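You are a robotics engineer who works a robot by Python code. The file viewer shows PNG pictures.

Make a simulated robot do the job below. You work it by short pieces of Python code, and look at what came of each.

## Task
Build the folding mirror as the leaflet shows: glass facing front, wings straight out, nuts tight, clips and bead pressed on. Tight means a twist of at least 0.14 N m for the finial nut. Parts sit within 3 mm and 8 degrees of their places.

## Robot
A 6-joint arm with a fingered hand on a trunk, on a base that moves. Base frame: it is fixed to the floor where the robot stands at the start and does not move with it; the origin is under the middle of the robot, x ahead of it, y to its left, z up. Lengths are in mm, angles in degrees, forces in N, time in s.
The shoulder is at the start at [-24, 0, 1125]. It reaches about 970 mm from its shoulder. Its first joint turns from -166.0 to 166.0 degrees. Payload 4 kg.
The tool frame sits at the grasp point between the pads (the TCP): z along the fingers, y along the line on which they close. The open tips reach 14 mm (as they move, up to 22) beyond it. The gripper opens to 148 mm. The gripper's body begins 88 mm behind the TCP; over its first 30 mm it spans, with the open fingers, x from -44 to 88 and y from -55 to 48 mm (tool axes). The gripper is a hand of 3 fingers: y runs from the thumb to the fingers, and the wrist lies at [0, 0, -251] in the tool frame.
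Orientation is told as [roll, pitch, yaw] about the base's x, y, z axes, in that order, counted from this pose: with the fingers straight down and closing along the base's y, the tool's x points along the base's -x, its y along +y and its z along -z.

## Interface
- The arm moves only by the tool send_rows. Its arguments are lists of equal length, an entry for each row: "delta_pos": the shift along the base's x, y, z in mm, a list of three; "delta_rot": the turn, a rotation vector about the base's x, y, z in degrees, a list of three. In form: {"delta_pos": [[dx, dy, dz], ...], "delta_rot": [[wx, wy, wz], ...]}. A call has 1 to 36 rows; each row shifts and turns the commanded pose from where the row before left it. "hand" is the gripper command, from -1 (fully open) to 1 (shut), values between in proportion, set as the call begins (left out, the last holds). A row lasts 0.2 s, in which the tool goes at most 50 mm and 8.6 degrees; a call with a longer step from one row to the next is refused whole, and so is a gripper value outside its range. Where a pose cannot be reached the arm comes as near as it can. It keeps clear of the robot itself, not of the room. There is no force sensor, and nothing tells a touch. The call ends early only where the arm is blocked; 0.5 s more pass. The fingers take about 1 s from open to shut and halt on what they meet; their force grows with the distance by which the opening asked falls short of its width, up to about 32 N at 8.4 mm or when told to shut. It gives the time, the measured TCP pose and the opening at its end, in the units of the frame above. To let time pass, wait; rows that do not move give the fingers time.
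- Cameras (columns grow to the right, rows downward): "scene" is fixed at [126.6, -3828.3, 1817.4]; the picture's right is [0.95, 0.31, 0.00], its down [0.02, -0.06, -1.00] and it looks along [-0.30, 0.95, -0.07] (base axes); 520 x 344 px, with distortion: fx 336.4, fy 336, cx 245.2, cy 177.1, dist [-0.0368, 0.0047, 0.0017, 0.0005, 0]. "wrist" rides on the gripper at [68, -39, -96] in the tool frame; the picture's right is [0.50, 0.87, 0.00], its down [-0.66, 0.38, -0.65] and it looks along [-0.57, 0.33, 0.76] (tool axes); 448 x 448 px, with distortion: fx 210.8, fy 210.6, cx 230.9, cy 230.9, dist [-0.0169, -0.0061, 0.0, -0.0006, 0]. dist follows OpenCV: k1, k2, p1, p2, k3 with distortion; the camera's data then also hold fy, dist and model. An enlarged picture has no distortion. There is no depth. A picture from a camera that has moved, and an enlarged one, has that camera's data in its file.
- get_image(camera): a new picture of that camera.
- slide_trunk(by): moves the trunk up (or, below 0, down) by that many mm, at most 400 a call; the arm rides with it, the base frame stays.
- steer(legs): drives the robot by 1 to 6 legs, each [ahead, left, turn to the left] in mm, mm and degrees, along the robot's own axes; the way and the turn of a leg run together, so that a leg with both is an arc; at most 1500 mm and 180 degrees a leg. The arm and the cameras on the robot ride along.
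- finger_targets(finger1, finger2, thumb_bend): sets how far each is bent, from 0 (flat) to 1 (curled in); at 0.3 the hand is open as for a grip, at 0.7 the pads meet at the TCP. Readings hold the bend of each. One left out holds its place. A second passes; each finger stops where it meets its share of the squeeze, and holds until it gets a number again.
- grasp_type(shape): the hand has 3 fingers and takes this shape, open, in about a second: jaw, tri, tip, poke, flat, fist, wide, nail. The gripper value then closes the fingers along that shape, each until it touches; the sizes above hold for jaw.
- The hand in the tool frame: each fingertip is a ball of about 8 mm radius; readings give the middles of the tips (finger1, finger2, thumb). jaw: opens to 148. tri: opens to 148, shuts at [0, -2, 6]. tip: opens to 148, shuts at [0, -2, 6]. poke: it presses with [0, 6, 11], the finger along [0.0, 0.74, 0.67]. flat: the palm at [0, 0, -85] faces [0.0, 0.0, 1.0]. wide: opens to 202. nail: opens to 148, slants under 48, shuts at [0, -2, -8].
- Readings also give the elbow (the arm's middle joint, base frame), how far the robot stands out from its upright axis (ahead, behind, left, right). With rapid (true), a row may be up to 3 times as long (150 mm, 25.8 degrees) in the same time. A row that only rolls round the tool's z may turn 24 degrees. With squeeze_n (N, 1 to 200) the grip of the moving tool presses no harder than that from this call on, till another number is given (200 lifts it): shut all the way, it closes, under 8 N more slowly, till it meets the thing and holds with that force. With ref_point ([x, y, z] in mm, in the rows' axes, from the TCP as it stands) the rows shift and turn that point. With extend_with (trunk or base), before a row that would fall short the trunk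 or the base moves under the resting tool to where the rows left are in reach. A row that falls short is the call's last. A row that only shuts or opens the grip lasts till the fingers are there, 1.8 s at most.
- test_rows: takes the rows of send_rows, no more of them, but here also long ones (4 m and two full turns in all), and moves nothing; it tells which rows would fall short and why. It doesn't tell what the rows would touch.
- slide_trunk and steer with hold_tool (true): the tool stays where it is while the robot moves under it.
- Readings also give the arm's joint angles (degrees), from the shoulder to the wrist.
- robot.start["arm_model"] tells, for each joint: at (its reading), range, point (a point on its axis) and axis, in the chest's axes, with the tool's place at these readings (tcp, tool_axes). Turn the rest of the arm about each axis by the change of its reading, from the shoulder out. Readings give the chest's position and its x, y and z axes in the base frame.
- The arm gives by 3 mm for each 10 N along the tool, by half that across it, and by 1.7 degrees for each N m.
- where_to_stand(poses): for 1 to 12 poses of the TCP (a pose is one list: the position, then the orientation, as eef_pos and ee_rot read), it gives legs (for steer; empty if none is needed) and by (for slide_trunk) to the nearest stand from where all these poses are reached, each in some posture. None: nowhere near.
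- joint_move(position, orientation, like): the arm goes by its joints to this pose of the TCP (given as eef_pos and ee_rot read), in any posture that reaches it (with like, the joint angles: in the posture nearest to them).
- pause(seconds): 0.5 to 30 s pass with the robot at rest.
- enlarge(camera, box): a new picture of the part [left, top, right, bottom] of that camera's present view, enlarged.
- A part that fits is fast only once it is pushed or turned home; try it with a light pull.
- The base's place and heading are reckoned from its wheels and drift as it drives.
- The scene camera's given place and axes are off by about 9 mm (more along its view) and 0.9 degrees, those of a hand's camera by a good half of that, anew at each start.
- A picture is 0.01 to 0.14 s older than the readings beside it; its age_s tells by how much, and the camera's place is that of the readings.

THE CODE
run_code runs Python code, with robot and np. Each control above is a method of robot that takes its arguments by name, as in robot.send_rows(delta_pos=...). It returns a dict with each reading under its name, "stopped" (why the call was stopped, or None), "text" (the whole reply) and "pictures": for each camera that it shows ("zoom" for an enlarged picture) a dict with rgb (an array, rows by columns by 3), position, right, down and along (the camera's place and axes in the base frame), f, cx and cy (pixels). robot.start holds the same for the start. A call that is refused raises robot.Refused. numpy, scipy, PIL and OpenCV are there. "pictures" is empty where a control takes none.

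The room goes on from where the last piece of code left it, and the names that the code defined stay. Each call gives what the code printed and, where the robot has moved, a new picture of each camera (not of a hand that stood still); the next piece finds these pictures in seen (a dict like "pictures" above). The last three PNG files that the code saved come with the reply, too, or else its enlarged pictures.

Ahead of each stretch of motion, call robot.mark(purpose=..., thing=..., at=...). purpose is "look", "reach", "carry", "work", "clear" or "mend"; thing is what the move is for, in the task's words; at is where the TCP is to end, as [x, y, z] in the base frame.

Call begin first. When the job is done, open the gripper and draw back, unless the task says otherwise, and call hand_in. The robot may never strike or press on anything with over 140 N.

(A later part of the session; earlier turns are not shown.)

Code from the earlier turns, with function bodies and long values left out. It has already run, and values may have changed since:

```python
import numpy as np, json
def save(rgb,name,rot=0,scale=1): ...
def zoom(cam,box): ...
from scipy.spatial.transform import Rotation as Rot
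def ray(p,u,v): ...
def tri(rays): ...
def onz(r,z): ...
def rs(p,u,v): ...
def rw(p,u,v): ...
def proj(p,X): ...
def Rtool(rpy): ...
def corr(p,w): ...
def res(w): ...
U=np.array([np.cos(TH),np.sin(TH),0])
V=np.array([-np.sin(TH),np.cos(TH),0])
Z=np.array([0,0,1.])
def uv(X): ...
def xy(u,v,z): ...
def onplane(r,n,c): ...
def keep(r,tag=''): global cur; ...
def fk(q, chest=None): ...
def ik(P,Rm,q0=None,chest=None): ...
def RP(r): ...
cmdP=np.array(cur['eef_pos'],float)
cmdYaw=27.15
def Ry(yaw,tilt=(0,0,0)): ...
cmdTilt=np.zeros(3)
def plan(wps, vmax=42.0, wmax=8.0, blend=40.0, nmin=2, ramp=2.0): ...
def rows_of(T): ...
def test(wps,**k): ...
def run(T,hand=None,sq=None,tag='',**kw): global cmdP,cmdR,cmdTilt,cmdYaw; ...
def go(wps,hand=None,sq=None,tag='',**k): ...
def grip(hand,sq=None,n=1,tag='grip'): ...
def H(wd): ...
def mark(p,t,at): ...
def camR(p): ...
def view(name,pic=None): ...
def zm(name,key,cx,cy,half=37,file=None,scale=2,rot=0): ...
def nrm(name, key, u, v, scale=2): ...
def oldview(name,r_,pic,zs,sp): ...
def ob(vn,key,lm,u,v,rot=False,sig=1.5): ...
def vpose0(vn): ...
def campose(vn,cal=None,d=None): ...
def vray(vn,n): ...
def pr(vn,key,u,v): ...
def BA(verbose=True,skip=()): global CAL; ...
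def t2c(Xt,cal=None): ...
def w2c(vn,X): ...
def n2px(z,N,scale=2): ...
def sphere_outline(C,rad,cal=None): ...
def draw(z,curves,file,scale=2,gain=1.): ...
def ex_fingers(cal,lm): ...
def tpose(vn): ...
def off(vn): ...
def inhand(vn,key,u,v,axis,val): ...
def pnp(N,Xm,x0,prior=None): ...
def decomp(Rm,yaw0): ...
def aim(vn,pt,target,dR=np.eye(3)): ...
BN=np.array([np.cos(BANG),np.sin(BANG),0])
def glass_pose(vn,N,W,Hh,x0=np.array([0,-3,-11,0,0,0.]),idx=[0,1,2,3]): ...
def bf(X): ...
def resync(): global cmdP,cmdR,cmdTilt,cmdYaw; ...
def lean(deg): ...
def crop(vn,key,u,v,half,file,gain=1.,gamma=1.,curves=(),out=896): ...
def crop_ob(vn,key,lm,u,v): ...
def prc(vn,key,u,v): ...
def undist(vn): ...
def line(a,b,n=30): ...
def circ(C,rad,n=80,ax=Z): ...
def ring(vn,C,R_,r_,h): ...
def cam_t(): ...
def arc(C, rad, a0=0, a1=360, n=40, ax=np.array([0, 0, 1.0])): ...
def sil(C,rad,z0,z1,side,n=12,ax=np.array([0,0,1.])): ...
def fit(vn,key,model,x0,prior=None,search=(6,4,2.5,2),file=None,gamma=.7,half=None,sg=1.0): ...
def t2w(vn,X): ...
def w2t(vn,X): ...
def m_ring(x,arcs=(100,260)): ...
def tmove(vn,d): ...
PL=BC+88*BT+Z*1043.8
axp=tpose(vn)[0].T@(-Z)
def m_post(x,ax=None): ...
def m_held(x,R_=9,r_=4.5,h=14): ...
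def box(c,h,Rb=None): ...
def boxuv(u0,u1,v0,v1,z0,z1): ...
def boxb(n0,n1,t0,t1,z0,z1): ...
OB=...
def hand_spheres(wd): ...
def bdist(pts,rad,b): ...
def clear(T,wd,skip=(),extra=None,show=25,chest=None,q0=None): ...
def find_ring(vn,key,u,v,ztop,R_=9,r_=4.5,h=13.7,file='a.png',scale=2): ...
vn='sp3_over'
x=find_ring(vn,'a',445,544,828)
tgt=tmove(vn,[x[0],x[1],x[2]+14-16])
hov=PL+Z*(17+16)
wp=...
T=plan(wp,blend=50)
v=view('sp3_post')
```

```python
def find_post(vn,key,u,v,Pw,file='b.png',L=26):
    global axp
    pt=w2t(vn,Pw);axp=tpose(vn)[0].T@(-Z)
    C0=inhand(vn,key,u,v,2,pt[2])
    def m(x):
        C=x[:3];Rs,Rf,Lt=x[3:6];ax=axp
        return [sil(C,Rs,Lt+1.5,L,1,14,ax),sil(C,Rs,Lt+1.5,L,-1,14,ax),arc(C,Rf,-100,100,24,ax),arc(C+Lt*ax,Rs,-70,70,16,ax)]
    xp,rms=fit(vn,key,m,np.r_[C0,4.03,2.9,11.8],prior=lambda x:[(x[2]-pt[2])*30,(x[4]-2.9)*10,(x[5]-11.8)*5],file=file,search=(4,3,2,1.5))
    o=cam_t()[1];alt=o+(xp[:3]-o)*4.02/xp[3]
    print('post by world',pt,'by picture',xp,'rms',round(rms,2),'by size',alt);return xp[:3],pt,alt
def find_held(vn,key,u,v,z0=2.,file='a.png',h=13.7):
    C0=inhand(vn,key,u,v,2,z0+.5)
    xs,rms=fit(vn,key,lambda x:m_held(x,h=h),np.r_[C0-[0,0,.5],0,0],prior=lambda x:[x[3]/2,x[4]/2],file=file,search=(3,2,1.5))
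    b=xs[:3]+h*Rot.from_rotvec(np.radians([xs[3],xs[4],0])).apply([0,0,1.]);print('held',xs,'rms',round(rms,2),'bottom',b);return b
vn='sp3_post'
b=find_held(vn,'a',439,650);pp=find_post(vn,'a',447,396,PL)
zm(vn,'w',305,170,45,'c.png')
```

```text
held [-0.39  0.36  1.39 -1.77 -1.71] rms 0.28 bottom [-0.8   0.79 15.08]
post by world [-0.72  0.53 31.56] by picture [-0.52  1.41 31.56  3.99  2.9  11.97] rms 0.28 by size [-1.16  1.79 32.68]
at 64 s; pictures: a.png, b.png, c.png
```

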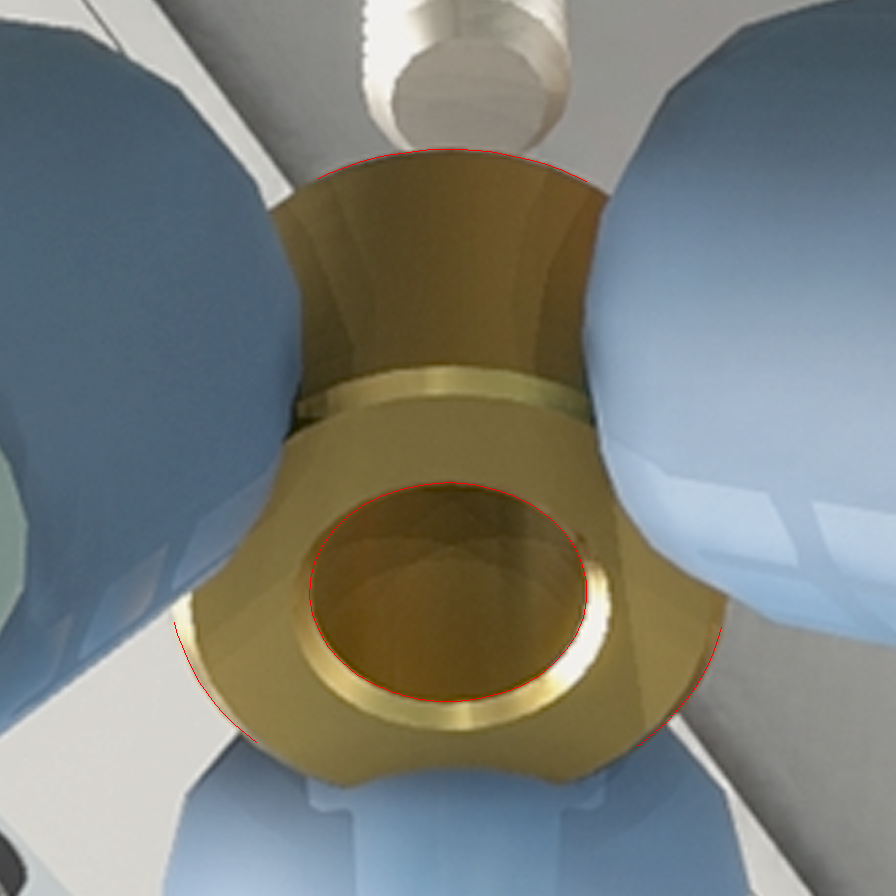

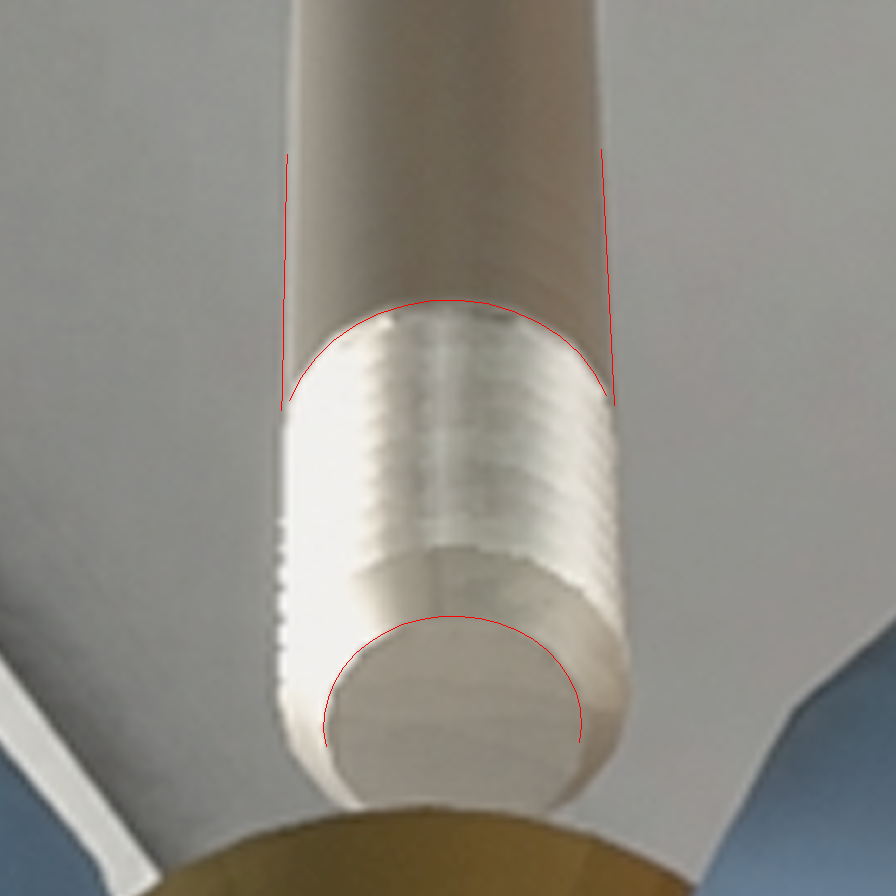

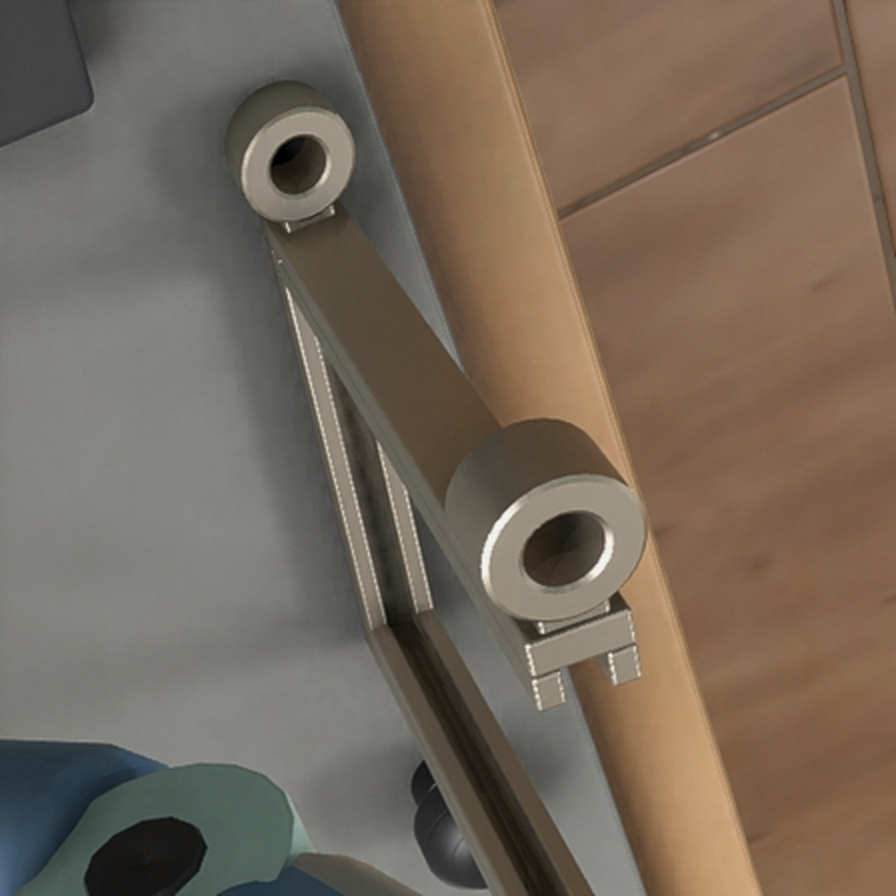

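```python
def thread_on(vn,d,gap,depth,tag):
    p1=tmove(vn,np.r_[d,gap-3]);pts=[cmdP,tmove(vn,np.r_[d,(gap-3)*.45]),p1];s=3
    while s<3+depth-1e-6:
        st=3. if s<9 else 5.;st=min(st,3+depth-s);s+=st;pts.append(p1-(s-3)*Z)
    pts=pts[:3]+[p1-3*Z]+[q-3*Z for q in pts[3:]]
    return run(np.array([np.r_[q,cmdYaw,cmdTilt] for q in pts]),tag=tag)
r=thread_on(vn,[-0.2,0.9],16.5,17,'spacer on L')
print(cur['fingertips'])
v=view('sp3_on');zm('sp3_on','a',232,215,45,'a.png')
```

```text
spacer on L t 66.0 pos [662.8, 83.7, 1041.9] uv [ 628.56 -226.33 1041.9 ] rot [0.0, 0.1, 57.1] w 11.7 j [-41.2, 0.6, 0.0, 125.0, -6.6, 49.1, -74.5] stop None
   err(meas-cmd) uv [-0.74 -0.62 -1.4 ] rot [-0.08  0.05  0.1 ] chest [488.7, -261.1, 1129.4]
[[12.4, 7.2, 6.0], [-13.4, 7.4, 6.0], [0.1, -13.8, 6.0]]
at 66 s; pictures: scene, wrist, a.png
```

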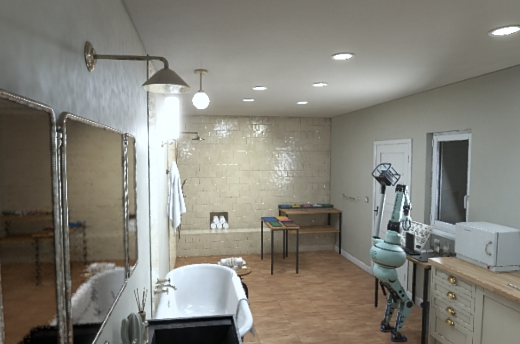

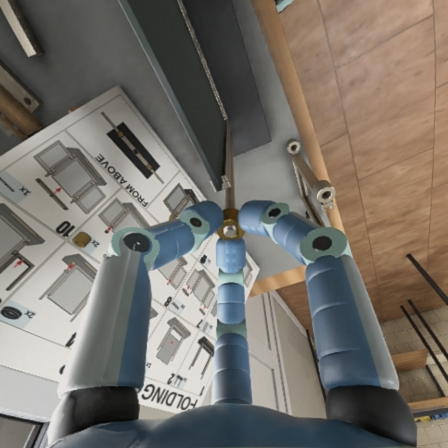

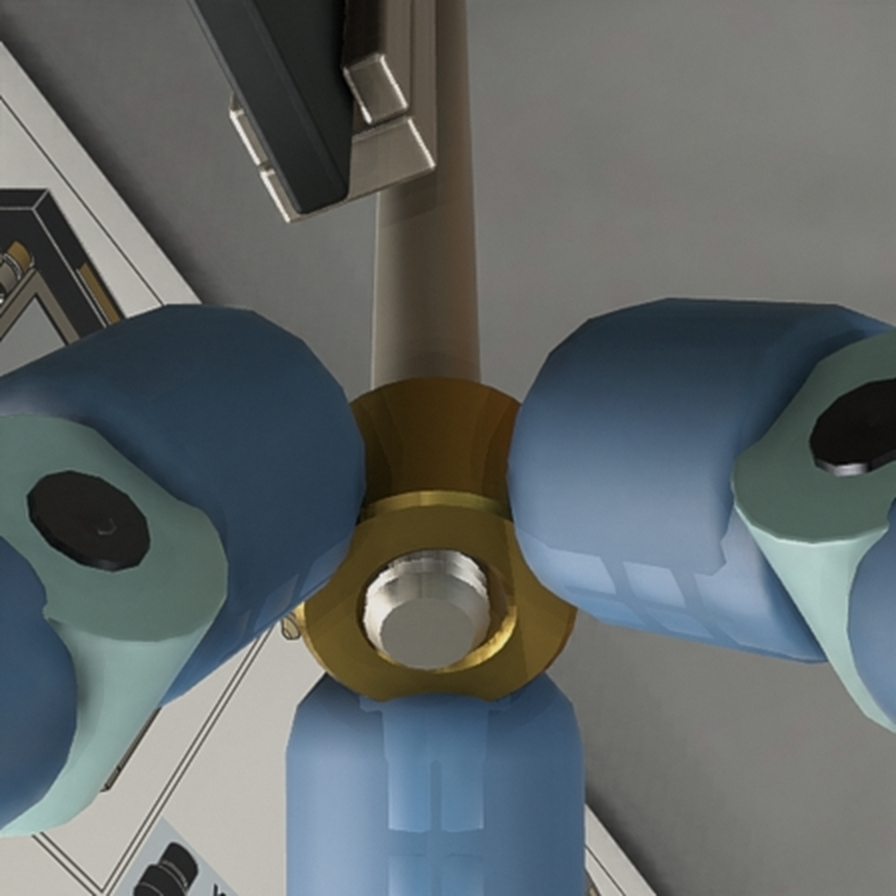

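```python
tgt=xy(700,-330,1110)
mark('clear','spacer',tgt)
r=grip(H(26))
z=zoom('scene',[396,228,426,262]);save(z['rgb'],'c.png',scale=2)
r=go([(cmdP+Z*55,None),(tgt,None)],blend=30,tag='clear')
mark('reach','washer',xy(1016,-487,820))
r=keep(robot.grasp_type(shape='nail'),'nail');print(r['text'])
v=view('nail0');v['sp']=(1.5,.2)
z=zoom('scene',[400,205,430,240]);save(z['rgb'],'a.png',scale=2)
```

```text
grip t 67.1 pos [662.4, 83.8, 1042.0] uv [ 628.25 -226.06 1042.  ] rot [0.0, 0.1, 57.1] w 27.8 j [-41.2, 0.6, 0.0, 125.0, -6.6, 49.1, -74.5] stop None
   err(meas-cmd) uv [-1.05 -0.35 -1.3 ] rot [-0.08  0.05  0.1 ] chest [488.5, -261.0, 1129.4]
clear t 68.9 pos [773.7, 24.3, 1107.9] uv [ 700.4 -329.6 1107.9] rot [0.0, 0.2, 57.1] w 26.5 j [-20.9, -4.2, 0.0, 116.8, -3.0, 60.6, -97.7] stop None
   err(meas-cmd) uv [ 0.4  0.4 -2.1] rot [-0.17  0.11  0.1 ] chest [488.6, -261.0, 1129.4]
nail t 69.8 pos [773.5, 24.4, 1107.9] uv [ 700.27 -329.42 1107.9 ] rot [0.0, 0.2, 57.1] w 136.4 j [-21.0, -4.2, 0.0, 116.8, -3.2, 60.5, -97.5] stop None
t: 69.8
eef_pos: [773.5, 24.4, 1107.9]
ee_rot: [0.0, 0.2, 57.1]
gripper_width: 136.4
shape: nail
bend: [0.31, 0.31, 0.33]
fingertips: [[69.7, 39.6, 6.6], [-69.7, 40.5, 5.9], [0.1, -80.9, 6.5]]
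joint angles: [-21.0, -4.2, 0.0, 116.8, -3.2, 60.5, -97.5]
elbow: [565.1, -216.1, 1496.0]
trunk travel left (down, up): [-275.0, 42.0]
robot x, y, heading: [535.8, -235.2, 27.4]
stands out: [385.0, 278.0, 331.0, 260.0]
chest position: [488.5, -261.0, 1129.4]
chest axes: [[0.8812, 0.4539, -0.1322], [-0.4579, 0.889, 0.0], [0.1176, 0.0606, 0.9912]]
at 70 s; pictures: scene, wrist, c.png, a.png
```

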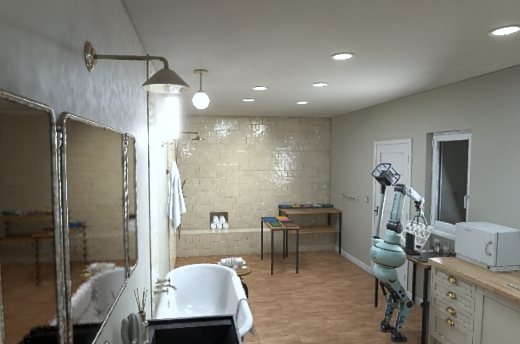

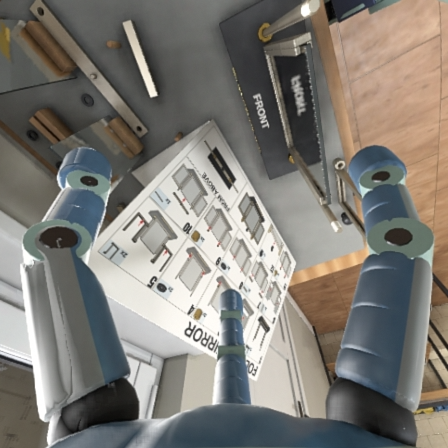

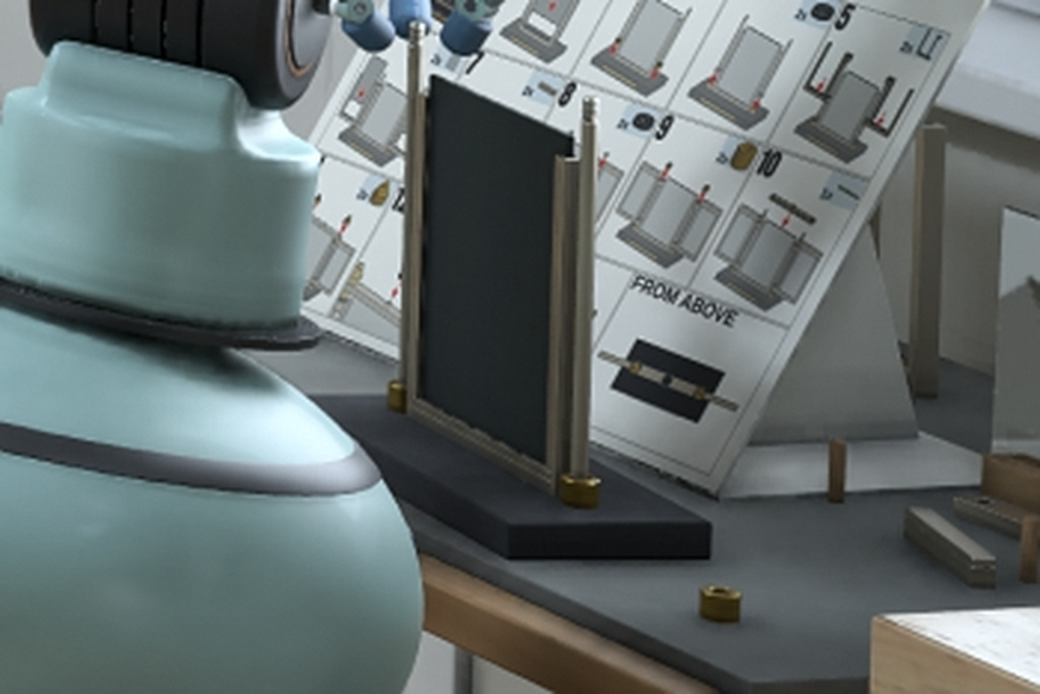

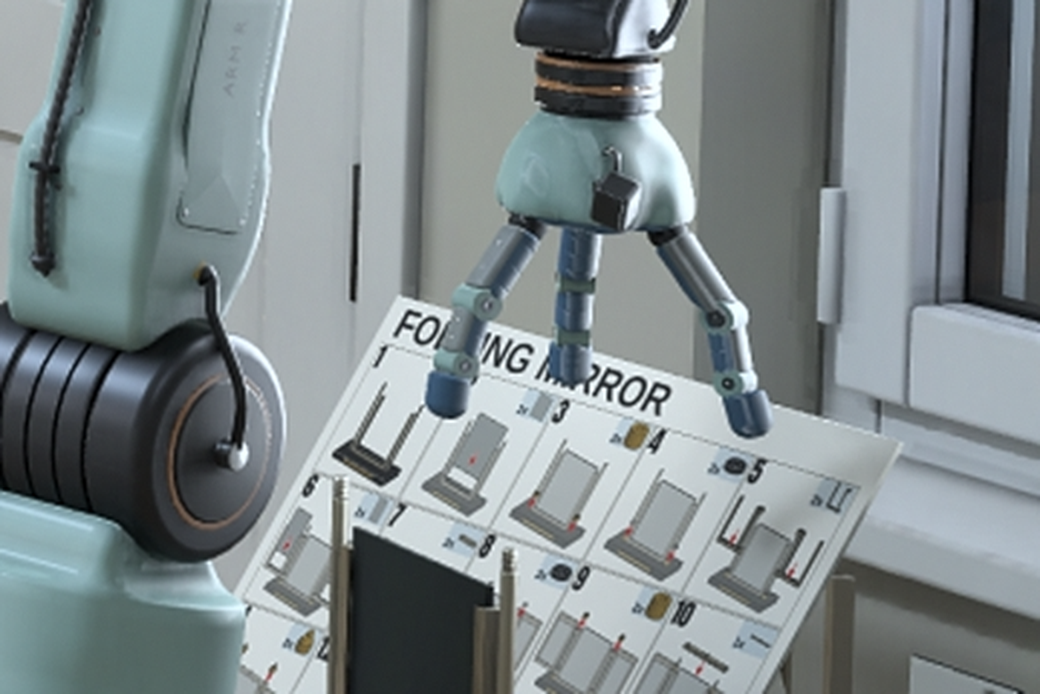

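```python
def m_wash(x):
    C=x[:3];R_,r_,h=x[3:6]
    return [arc(C+[0,0,.3],R_,95,265,n=30),arc(C+[0,0,h-.3],R_,-75,75,n=30),arc(C+[0,0,.3],r_,-60,60,n=16),arc(C+[0,0,h-.3],r_,125,235,n=16)]
def find_wash(vn,key,u,v,ztop=817.5,file='a.png',free=False):
    C0=w2t(vn,onz(pr(vn,key,u,v),ztop))
    pri=(lambda x:[(x[2]-C0[2])*30]) if free else (lambda x:[(x[2]-C0[2])*6,(x[3]-WR)*60,(x[5]-WH)*10])
    x,rms=fit(vn,key,m_wash,np.r_[C0,WR,4.5,WH],prior=pri,file=file,search=(5,3,2,1.5))
    print('washer',x,'rms',round(rms,2),'world',uv(t2w(vn,x[:3])));return x
WR,WH=9.5,3.5
x2=find_wash('sp3_over','w2',438,472,free=True,file='a.png');x3=find_wash('sp3_over','w3',437,470,free=True,file='b.png')
tgt=xy(935,-470,1065)
T=plan([(xy(800,-440,1110),None),(tgt,None)],blend=60);clear(T,60)
r=run(T,hand=H(30),tag='toward washers');print(r['text'])
v=view('nail1');v['sp']=(1.5,.2)
z=zoom('scene',[425,205,455,240]);save(z['rgb'],'c.png',scale=2)
```

```text
washer [-20.81 -79.97  47.81   9.03   4.54   3.69] rms 0.45 world [1026.38 -423.77  817.5 ]
washer [  18.86 -129.17   47.97    9.3     4.27    2.89] rms 0.57 world [1016.76 -486.24  817.5 ]
clearance {} rows 9 | q min [ -21.   -5.    0.   75.   -3.   61. -122.] max [  2.  29.   0. 117.   0.  69. -97.]
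toward washers t 72.3 pos [1048.1, 5.4, 1064.6] uv [ 936.32 -471.02 1064.6 ] rot [0.0, 0.3, 57.1] w 31.3 j [1.8, 29.1, 0.0, 74.3, 0.1, 69.3, -121.8] stop None
   err(meas-cmd) uv [ 1.32 -1.02 -0.4 ] rot [-0.25  0.16  0.1 ] chest [488.4, -261.1, 1129.4]
t: 72.3
eef_pos: [1048.1, 5.4, 1064.6]
ee_rot: [0.0, 0.3, 57.1]
gripper_width: 31.3
shape: nail
bend: [0.67, 0.66, 0.53]
fingertips: [[20.0, 12.0, -9.2], [-20.9, 12.7, -8.0], [-0.9, -24.9, -8.3]]
joint angles: [1.8, 29.1, 0.0, 74.3, 0.1, 69.3, -121.8]
elbow: [745.4, -137.7, 1402.2]
joints allow a turn about the tool's z of: [290.0, -50.0]
trunk travel left (down, up): [-275.0, 42.0]
robot x, y, heading: [535.8, -235.2, 27.4]
stands out: [613.0, 278.0, 331.0, 260.0]
chest position: [488.4, -261.1, 1129.4]
chest axes: [[0.8812, 0.4539, -0.1321], [-0.4579, 0.889, 0.0], [0.1174, 0.0605, 0.9912]]
at 72 s; pictures: scene, wrist, a.png, b.png, c.png
```

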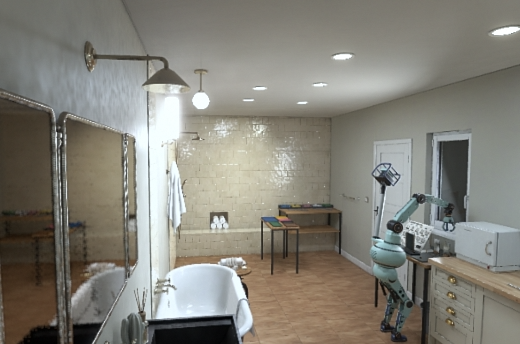

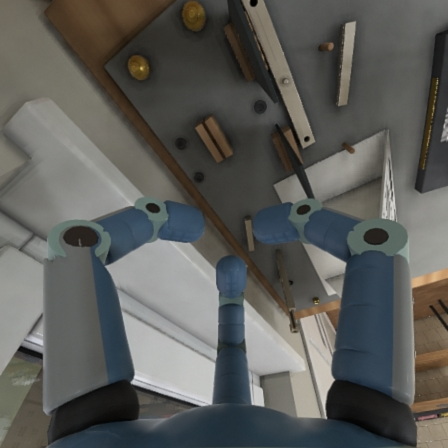

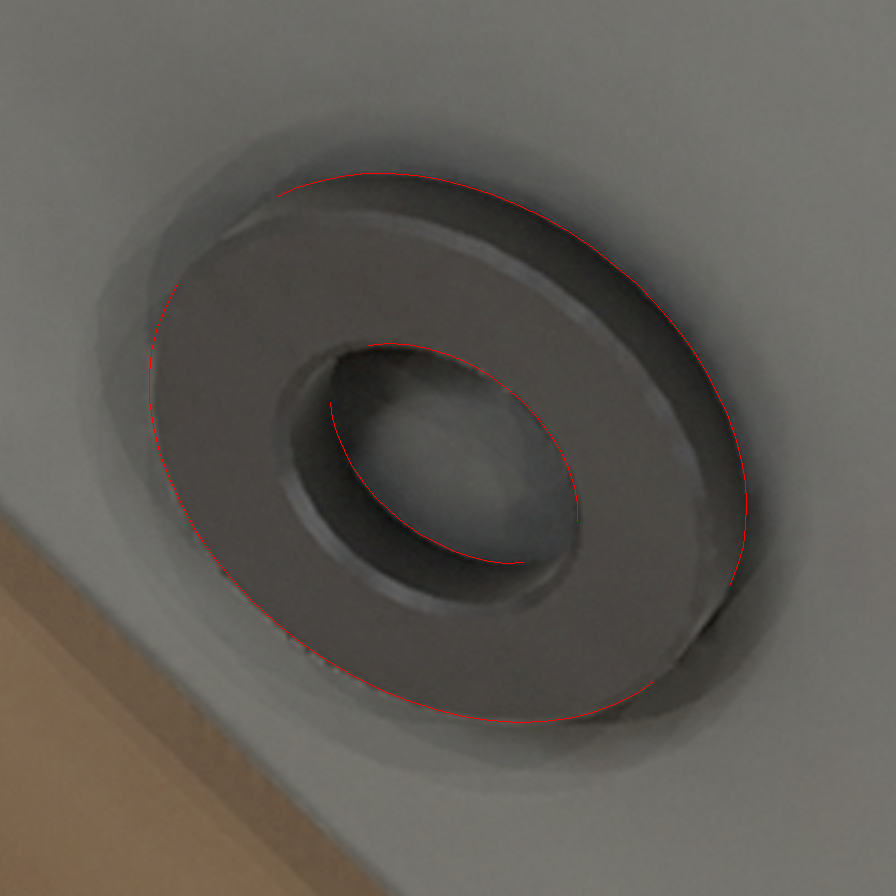

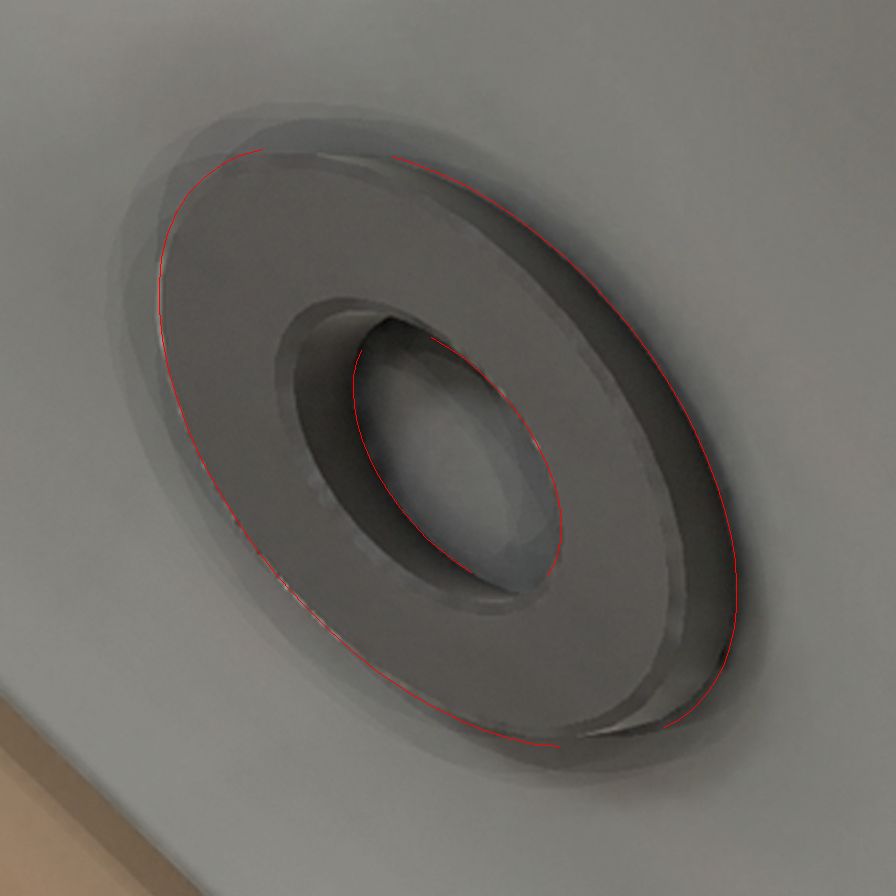

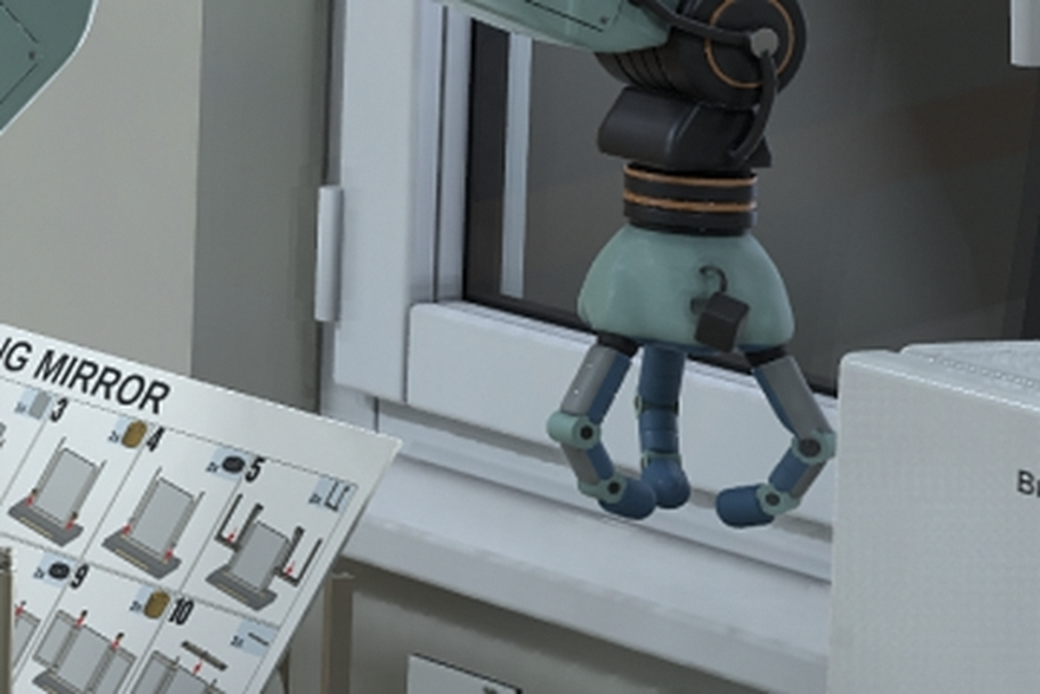

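```python
zm('nail1','a',228,245,50,'a.png');zm('nail1','b',190,130,70,'b.png');zm('nail1','c',75,170,75,'c.png')
```

```text
at 72 s; pictures: a.png, b.png, c.png
```

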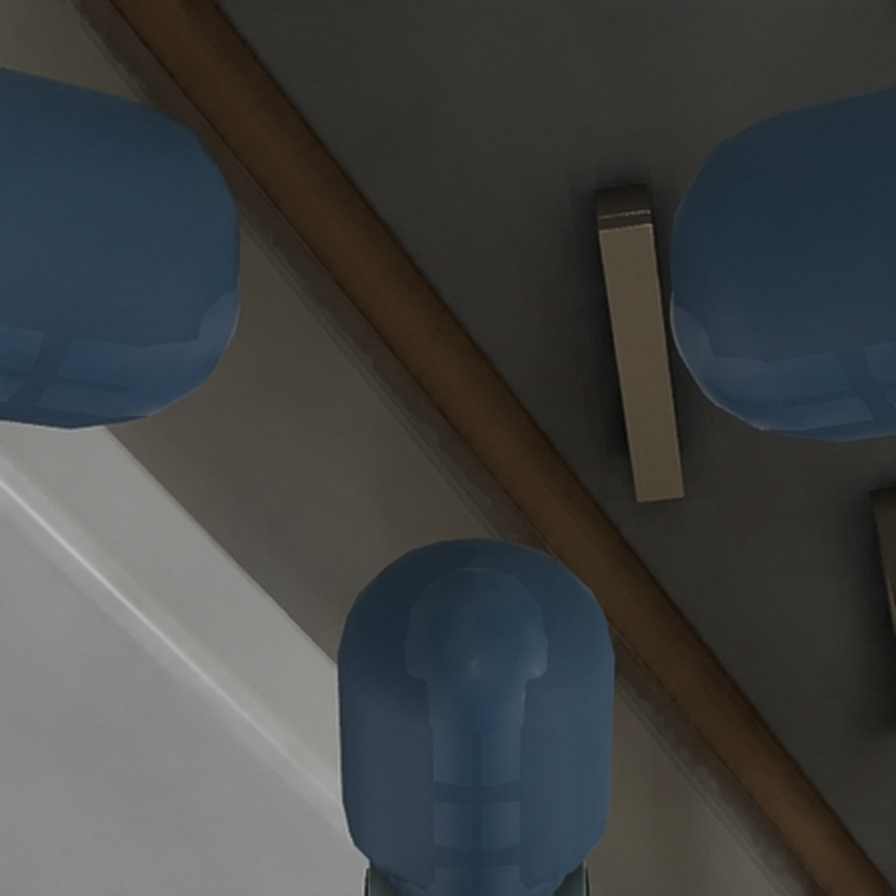

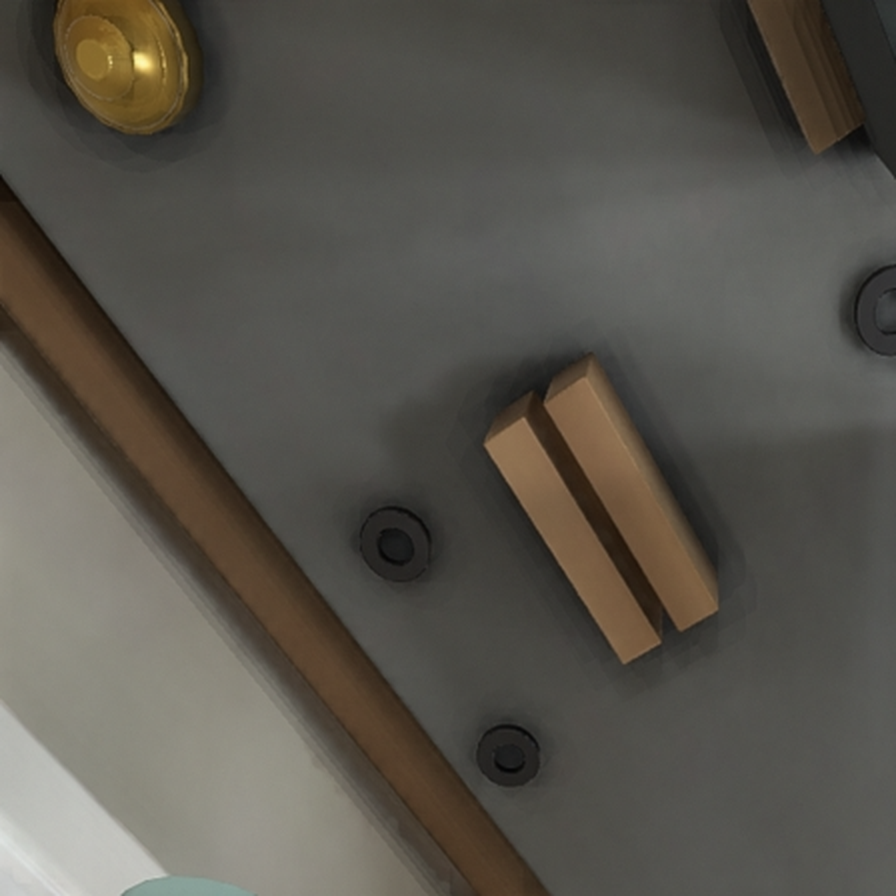

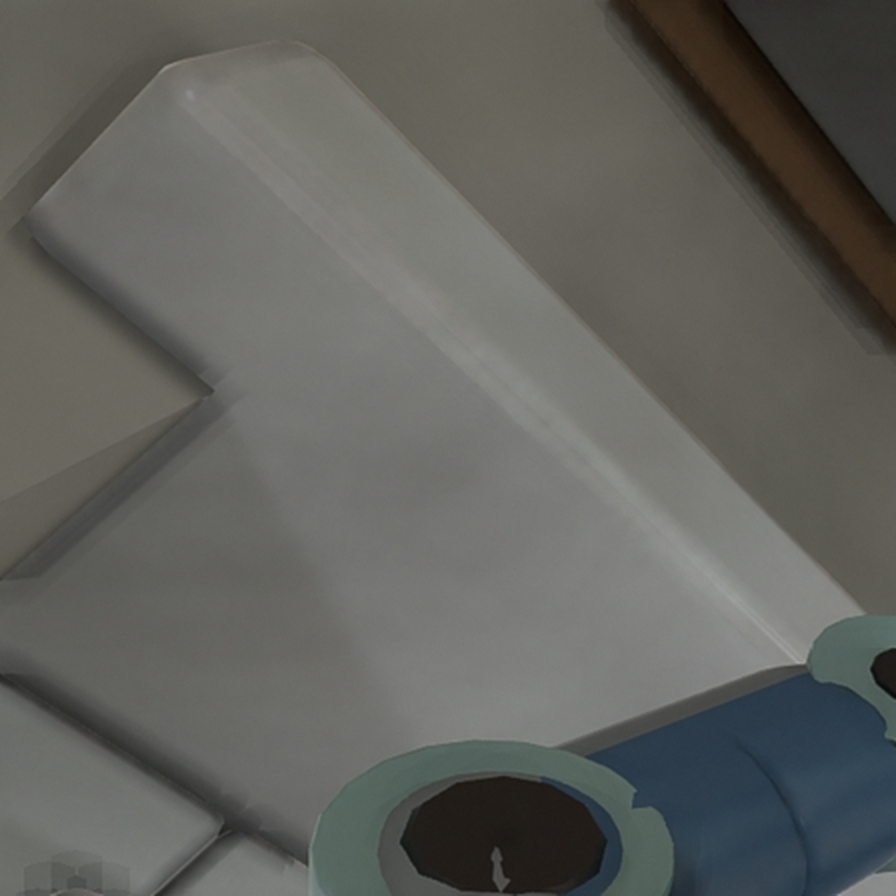

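```python
def knuckle(vn,u,v,ang,side):
    e=np.array([np.cos(np.radians(ang)),np.sin(np.radians(ang)),0]);nrm_=np.array([-e[1],e[0],0])*side
    Rc,o=cam_t();d=Rc@np.r_[nrm(vn,None,u,v),1];X=o+d*(11-o@nrm_)/(d@nrm_);return np.array([X@e,X[2]])
for vn,pts in(('nail1',[(79,236),(153,207),(375,236),(304,209)]),('sp3_over',[(113,238),(179,215),(344,238),(294,205)]),('w2',[(65,237),(77,176),(397,237),(382,176)]),('sp3_grip',[(135,243),(195,222),(325,243),(277,212)])):
    print(vn,[knuckle(vn,*p,a,s) for p,a,s in zip(pts,(270,270,30,30),(1,1,-1,-1))])
def R1(vn,key,u,v,s=2): return vray(vn,nrm(vn,key,u,v,s))
for n,a in[('recess',[R1('nail1','c',213,390),R1('mid1','u',236,307,1)]),('sill end',[R1('nail1','c',25,222),R1('mid1','u',209,272,1)]),('sill top',[R1('nail1','c',190,95),R1('mid1','c',10,228)]),
  ('rack FR',[R1('nail1','b',486,443),R1('mid1','b',329,488)]),('rack FL',[R1('nail1','b',622,664),R1('mid1','b',471,606)]),('rack NL',[R1('nail1','b',718,608),R1('mid1','b',521,535)]),
  ('clip2 a',[R1('nail1','a',654,224),R1('sp3_grip','k',273,206)]),('clip2 b',[R1('nail1','a',684,497),R1('sp3_grip','k',309,517)]),('clip2 c',[R1('nail1','a',638,501),R1('sp3_grip','k',240,522)])]:
    X,e=tri(a);print(n,uv(X),e)
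print('sill low edge',[uv(onplane(R1('nail1','c',*p),U,u_)) for p in((330,62),(860,610)) for u_ in(1028,1032)])
print('wa',uv(onz(R1('nail1','b',395,544),817.5)),uv(onz(R1('nail1','b',509,755),817.5)))
```

```text
nail1 [array([ 62.52, -49.01]), array([ 46.25, -20.74]), array([ 60.5 , -48.83]), array([ 44.19, -21.55])]
sp3_over [array([ 53.56, -45.13]), array([ 34.38, -18.79]), array([ 52.11, -45.13]), array([ 40.92, -15.85])]
w2 [array([ 65.49, -51.11]), array([ 77.14, -21.13]), array([ 65.33, -52.03]), array([ 76.38, -21.89])]
sp3_grip [array([ 46.39, -43.95]), array([ 26.2 , -18.99]), array([ 45.75, -44.28]), array([ 32.38, -15.46])]
recess [1088.93 -575.51  973.24] [0.93, 0.93]
sill end [1055.78 -595.01 1003.8 ] [1.68, 1.68]
sill top [1033.42 -594.64  991.54] [0.64, 0.64]
rack FR [ 972.62 -500.83  855.02] [0.09, 0.09]
rack FL [ 974.67 -442.5   850.09] [0.24, 0.24]
rack NL [ 947.01 -442.93  851.18] [0.44, 0.44]
clip2 a [ 984.54 -302.66  830.11] [0.31, 0.31]
clip2 b [1016.34 -221.9   831.05] [0.53, 0.53]
clip2 c [1026.93 -226.66  831.23] [0.54, 0.54]
sill low edge [array([1028.  , -591.88,  972.5 ]), array([1032.  , -593.29,  966.77]), array([1028.  , -491.34,  973.64]), array([1032.  , -489.75,  967.94])]
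wa [1016.37 -487.85  817.5 ] [1025.36 -425.71  817.5 ]
at 72 s; pictures: none, as the robot has not moved
```

```python
for p in((486,443),(622,664),(718,608)): print(uv(onz(R1('nail1','b',*p),838)))
print('rack',uv(tri([R1('nail1','b',622,664),vray('sp3_over',nrm('sp3_over',None,150,118))])[0]),uv(tri([R1('nail1','b',718,608),vray('sp3_over',nrm('sp3_over',None,193,86))])[0]))
POST={'mode':'jaw'}
def finger_pl(kind,r):
    if kind=='nail': return [(35,-88,12),(np.interp(r,[8,24,32],[54,62,64]),-49,13),(r+21,-21,12),(r+1,-8.5,10)]
    return [(35,-88,12),(np.interp(r,[8,24,82],[44,53,65]),np.interp(r,[8,82],[-44,-51]),13),(np.interp(r,[8,24,82],[25,38,77]),-18,12),(r+1,5,9.5)]
def hand_spheres(spec):
    if np.isscalar(spec): spec=[(POST['mode'],spec/2+8)]*3
    S=[]
    for a,(kind,r) in zip((30,150,270),spec):
        e=np.array([np.cos(np.radians(a)),np.sin(np.radians(a)),0]);pl=finger_pl(kind,r)
        for p,q in zip(pl[:-1],pl[1:]):
            for t in np.linspace(0,1,5): m=np.array(p)*(1-t)+np.array(q)*t;S.append(np.r_[e*m[0]+[0,0,m[1]],m[2]])
    S+=[[0,0,-105,46],[0,0,-135,33],[0,0,-155,30],[0,0,-190,40],[0,0,-205,40],[77,-44,-105,20],[55,-32,-110,12],[62,-36,-125,10]]
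    return np.array(S)
OB['rackC']=boxuv(950,981,-502,-442,814,838);OB['sill']=boxuv(1029,1120,-600,400,967,996)
c2a,c2b=xy(990,-305,822),xy(1021.6,-224.3,822);e=(c2b-c2a)/np.linalg.norm(c2b-c2a);OB['clip2']=box((c2a+c2b)/2,[44,6,8.5],np.array([e,np.cross(Z,e),Z]).T)
OB['foot']=boxuv(730,918,-347,74,814,818)
def static(P,Rm,S,skip=(),q0=None,chest=None,mat_ok=slice(0,0)):
    pts=P+S[:,:3]@Rm.T;rad=S[:,3];zmin=np.delete(pts[:,2]-rad,mat_ok).min()-814
    q,e=ik(P,Rm,q0,chest);J=fk(q,chest)[2];fa=np.linspace(J[4],J[5],14);a6=np.cross(J[5]-J[4],Rm[:,2]);a6/=np.linalg.norm(a6)
    pts=np.vstack([pts,fa,J[5]+25*a6,J[5]-25*a6]);rad=np.r_[rad,[45]*12,40,40,40,40]
    d={k:bdist(pts,rad,b).min() for k,b in OB.items() if k not in skip};d['mat']=zmin;d['reach']=50 if e<.1 and 8<q[3]<146 else -1;k=min(d,key=d.get);return d[k],k,q
def drag_pose(wp,yaw,tu,tv,rt):
    tilt=tu*V*-1+tv*U   # tu>0: wrist toward the robot; tv>0: wrist toward the right
    Rm=Ry(yaw,tilt);return wp-Rm@np.array([0,-rt,6]),Rm,tilt
res=[]
pts2=[xy(1026,-424,823),xy(976,-390,823)];pts3=[xy(1017,-486,823),xy(1008,-440,823),xy(976,-390,823)]
for rt in(46,60):
  S=hand_spheres([('nail',24),('nail',24),('jaw',rt)])
  for yaw in(27,42,57,72,87,102):
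    for tu in(-5,0,5,10):
      for tv in(0,10,20,30):
        o=[]
        for wp in pts2[:1]+pts3:
            P,Rm,_=drag_pose(wp,yaw,tu,tv,rt);o.append(static(P,Rm,S,q0=[0,50,0,70,0,50,-110],mat_ok=slice(38,45))[:2])
        res.append((min(x[0] for x in o),min(o[0][0],o[3][0]),rt,yaw,tu,tv,[(round(a),b) for a,b in o]))
for x in sorted(res,key=lambda x:-x[0])[:8]:print(x)
print()
for x in sorted(res,key=lambda x:-x[1])[:5]:print(x)
```

```text
[ 976.85 -498.39  838.  ]
[ 978.01 -438.6   838.  ]
[ 949.7  -438.64  838.  ]
rack [ 979.16 -437.03  832.88] [ 949.72 -437.08  833.07]
(np.float64(-2.1168924008954733), np.float64(0.136083051561954), 60, 57, 0, 0, [(0, 'sill'), (-2, 'rackC'), (14, 'mat'), (1, 'gA')])
(np.float64(-2.896071053769969), np.float64(-2.896071053769969), 46, 42, 10, 30, [(0, 'sill'), (7, 'rackC'), (13, 'rackC'), (-3, 'gA')])
(np.float64(-4.195625126145593), np.float64(-4.195625126145593), 60, 57, 0, 10, [(-4, 'sill'), (0, 'rackC'), (11, 'sill'), (1, 'gA')])
(np.float64(-5.381265040463434), np.float64(-5.381265040463434), 46, 87, -5, 0, [(-4, 'sill'), (-5, 'rackC'), (4, 'rackC'), (-5, 'gA')])
(np.float64(-5.467210153148589), np.float64(-5.467210153148589), 46, 87, -5, 10, [(-3, 'sill'), (-4, 'rackC'), (1, 'rackC'), (-5, 'gA')])
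(np.float64(-6.118682514689908), np.float64(-0.14373638320655857), 46, 102, -5, 0, [(0, 'sill'), (-6, 'rackC'), (-4, 'rackC'), (0, 'gA')])
(np.float64(-6.390395962770526), np.float64(-2.227987574707406), 46, 102, -5, 10, [(-2, 'rackC'), (-6, 'rackC'), (-6, 'rackC'), (0, 'gA')])
(np.float64(-6.433336170688385), np.float64(-6.433336170688385), 46, 87, -5, 20, [(-6, 'sill'), (-3, 'rackC'), (0, 'rackC'), (-6, 'gA')])

(np.float64(-2.1168924008954733), np.float64(0.136083051561954), 60, 57, 0, 0, [(0, 'sill'), (-2, 'rackC'), (14, 'mat'), (1, 'gA')])
(np.float64(-6.118682514689908), np.float64(-0.14373638320655857), 46, 102, -5, 0, [(0, 'sill'), (-6, 'rackC'), (-4, 'rackC'), (0, 'gA')])
(np.float64(-6.390395962770526), np.float64(-2.227987574707406), 46, 102, -5, 10, [(-2, 'rackC'), (-6, 'rackC'), (-6, 'rackC'), (0, 'gA')])
(np.float64(-2.896071053769969), np.float64(-2.896071053769969), 46, 42, 10, 30, [(0, 'sill'), (7, 'rackC'), (13, 'rackC'), (-3, 'gA')])
(np.float64(-4.195625126145593), np.float64(-4.195625126145593), 60, 57, 0, 10, [(-4, 'sill'), (0, 'rackC'), (11, 'sill'), (1, 'gA')])
at 72 s; pictures: none, as the robot has not moved
```

```python
OB['rackC']=boxuv(949,980,-499,-437,814,834);OB['rackA']=boxuv(860,893,-432,-372,814,834);OB['rackB']=boxuv(860,893,-570,-510,814,834)
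from scipy.optimize import minimize
def best_pose(wp,rt,x0,lam=.02,ref=None,cap=16):
    S=hand_spheres([('nail',24),('nail',24),('jaw',rt)]);ref=np.array(x0 if ref is None else ref,float)
    def f(x):
        P,Rm,_=drag_pose(wp,*x,rt);return -min(cap,static(P,Rm,S,q0=[0,50,0,70,0,50,-110],mat_ok=slice(38,45))[0])+lam*np.linalg.norm(x-ref)
    s=minimize(f,x0,method='Nelder-Mead',options=dict(initial_simplex=np.vstack([x0,x0+np.diag([12,5,8])]),maxfev=90));P,Rm,_=drag_pose(wp,*s.x,rt)
    d=static(P,Rm,S,q0=[0,50,0,70,0,50,-110],mat_ok=slice(38,45));return s.x,round(d[0],1),d[1],uv(P)
for rt in(40,55):
    print('rt',rt)
    for wp in[xy(1026,-424,823),xy(1017,-486,823),xy(1006,-440,823),xy(978,-390,823)]:
        print(' ',uv(wp),*best_pose(wp,rt,np.array([52.,5,8]),ref=[57,0,0],lam=.1))
S=hand_spheres([('nail',23)]*3)
for p in[(972,-385),(978,-390),(982,-395),(975,-395)]:
    print(p,static(xy(*p,816),Ry(57),S,q0=[0,50,0,70,0,50,-110],mat_ok=slice(0,45))[:2],static(xy(*p,860),Ry(57),S,q0=[0,50,0,70,0,50,-110])[:2])
```

```text
rt 40
  [1026. -424.  823.] [54.41 14.75 24.4 ] 16.0 mat [1004.8  -393.11  838.23]
  [1017. -486.  823.] [33.23 15.52 42.22] 15.8 rackC [1007.58 -460.06  852.57]
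  [1006. -440.  823.] [58.92  4.97 11.92] 16.0 mat [ 984.11 -407.83  834.04]
  [ 978. -390.  823.] [49.17 -4.77  5.38] 16.0 gA [ 963.6  -353.74  833.67]
rt 55
  [1026. -424.  823.] [59.44 10.65 17.24] 16.1 mat [ 994.62 -380.62  836.94]
  [1017. -486.  823.] [53.95  7.99 40.3 ] 16.0 sill [ 989.24 -451.29  855.94]
  [1006. -440.  823.] [58.95  1.03  4.41] 16.0 mat [ 976.76 -393.91  832.05]
  [ 978. -390.  823.] [51.14 -6.68  7.86] 16.0 clip2 [ 956.75 -341.28  838.36]
(972, -385) (np.float64(7.951635328523963), 'rackC') (np.float64(11.035076926396947), 'sill')
(978, -390) (np.float64(10.093413723269574), 'rackC') (np.float64(5.039200620699468), 'sill')
(982, -395) (np.float64(8.052055106935853), 'sill') (np.float64(1.042533945356304), 'sill')
(975, -395) (np.float64(5.170356241009834), 'rackC') (np.float64(8.037024344425227), 'sill')
at 72 s; pictures: none, as the robot has not moved
```

```python
mark('reach','washer',xy(995,-381,837))
r=keep(robot.finger_targets(thumb_bend=0.45),'thumb');print(r['text'])
tt=np.array(r['fingertips'][2]);print(tt)
RT=55;SP=[('nail',24),('nail',24),('jaw',RT)]
def dwp(wp,yaw,tu,tv):
    P,Rm,t=drag_pose(wp,yaw,tu,tv,RT);return (P,yaw,t)
hov=dwp(xy(1022,-424,842),59,12,17)
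wp=[(xy(955,-405,1010),57,np.zeros(3)),(xy(962,-385,915),58,hov[2]*.25),hov]
T=plan(wp,blend=40,vmax=35);clear(T,SP)
```

```text
thumb t 73.3 pos [1047.9, 5.6, 1064.7] uv [ 936.23 -470.75 1064.7 ] rot [0.0, 0.2, 57.1] w 39.4 j [1.8, 29.0, 0.0, 74.5, 0.1, 69.1, -121.7] stop None
t: 73.3
eef_pos: [1047.9, 5.6, 1064.7]
ee_rot: [0.0, 0.2, 57.1]
gripper_width: 39.4
shape: fingers
bend: [0.67, 0.67, 0.42]
fingertips: [[19.7, 10.6, -8.1], [-20.9, 12.7, -8.0], [0.0, -38.8, -4.2]]
joint angles: [1.8, 29.0, 0.0, 74.5, 0.1, 69.1, -121.7]
elbow: [745.4, -137.7, 1402.2]
trunk travel left (down, up): [-275.0, 42.0]
robot x, y, heading: [535.8, -235.2, 27.4]
stands out: [613.0, 278.0, 331.0, 260.0]
chest position: [488.5, -261.1, 1129.4]
chest axes: [[0.8812, 0.4539, -0.1322], [-0.4579, 0.889, 0.0], [0.1175, 0.0605, 0.9912]]
[  0.  -38.8  -4.2]
clearance {'gA': (6.1, 6.5, 'finger'), 'sill': (15.2, 9.5, 'body')} rows 10 | q min [  -5.   29.    0.   74.   -0.   35. -145.] max [   2.   47.    0.   82.   30.   69. -116.]
at 73 s; pictures: scene, wrist
```

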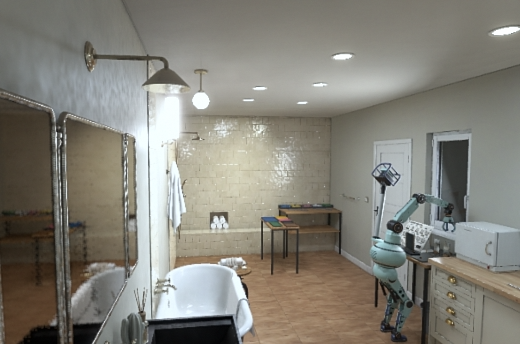

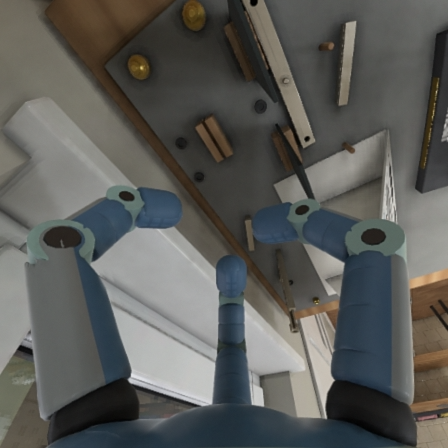

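```python
r=keep(robot.finger_targets(thumb_bend=0.3),'thumb');print(r['fingertips'],r['bend'])
v=view('nail2');v['sp']=(1.5,.2)
zm('nail2','a',95,215,80,'a.png')
z=zoom('scene',[425,205,455,240]);save(z['rgb'],'c.png',scale=2)
```

```text
thumb t 74.6 pos [1047.9, 5.7, 1064.7] uv [ 936.27 -470.66 1064.7 ] rot [0.0, 0.2, 57.1] w 58.3 j [1.8, 29.0, 0.0, 74.5, 0.1, 69.1, -121.7] stop None
[[19.7, 10.6, -8.1], [-20.9, 12.7, -8.0], [-0.7, -58.4, 6.0]] [0.67, 0.67, 0.34]
at 75 s; pictures: scene, wrist, a.png, c.png
```

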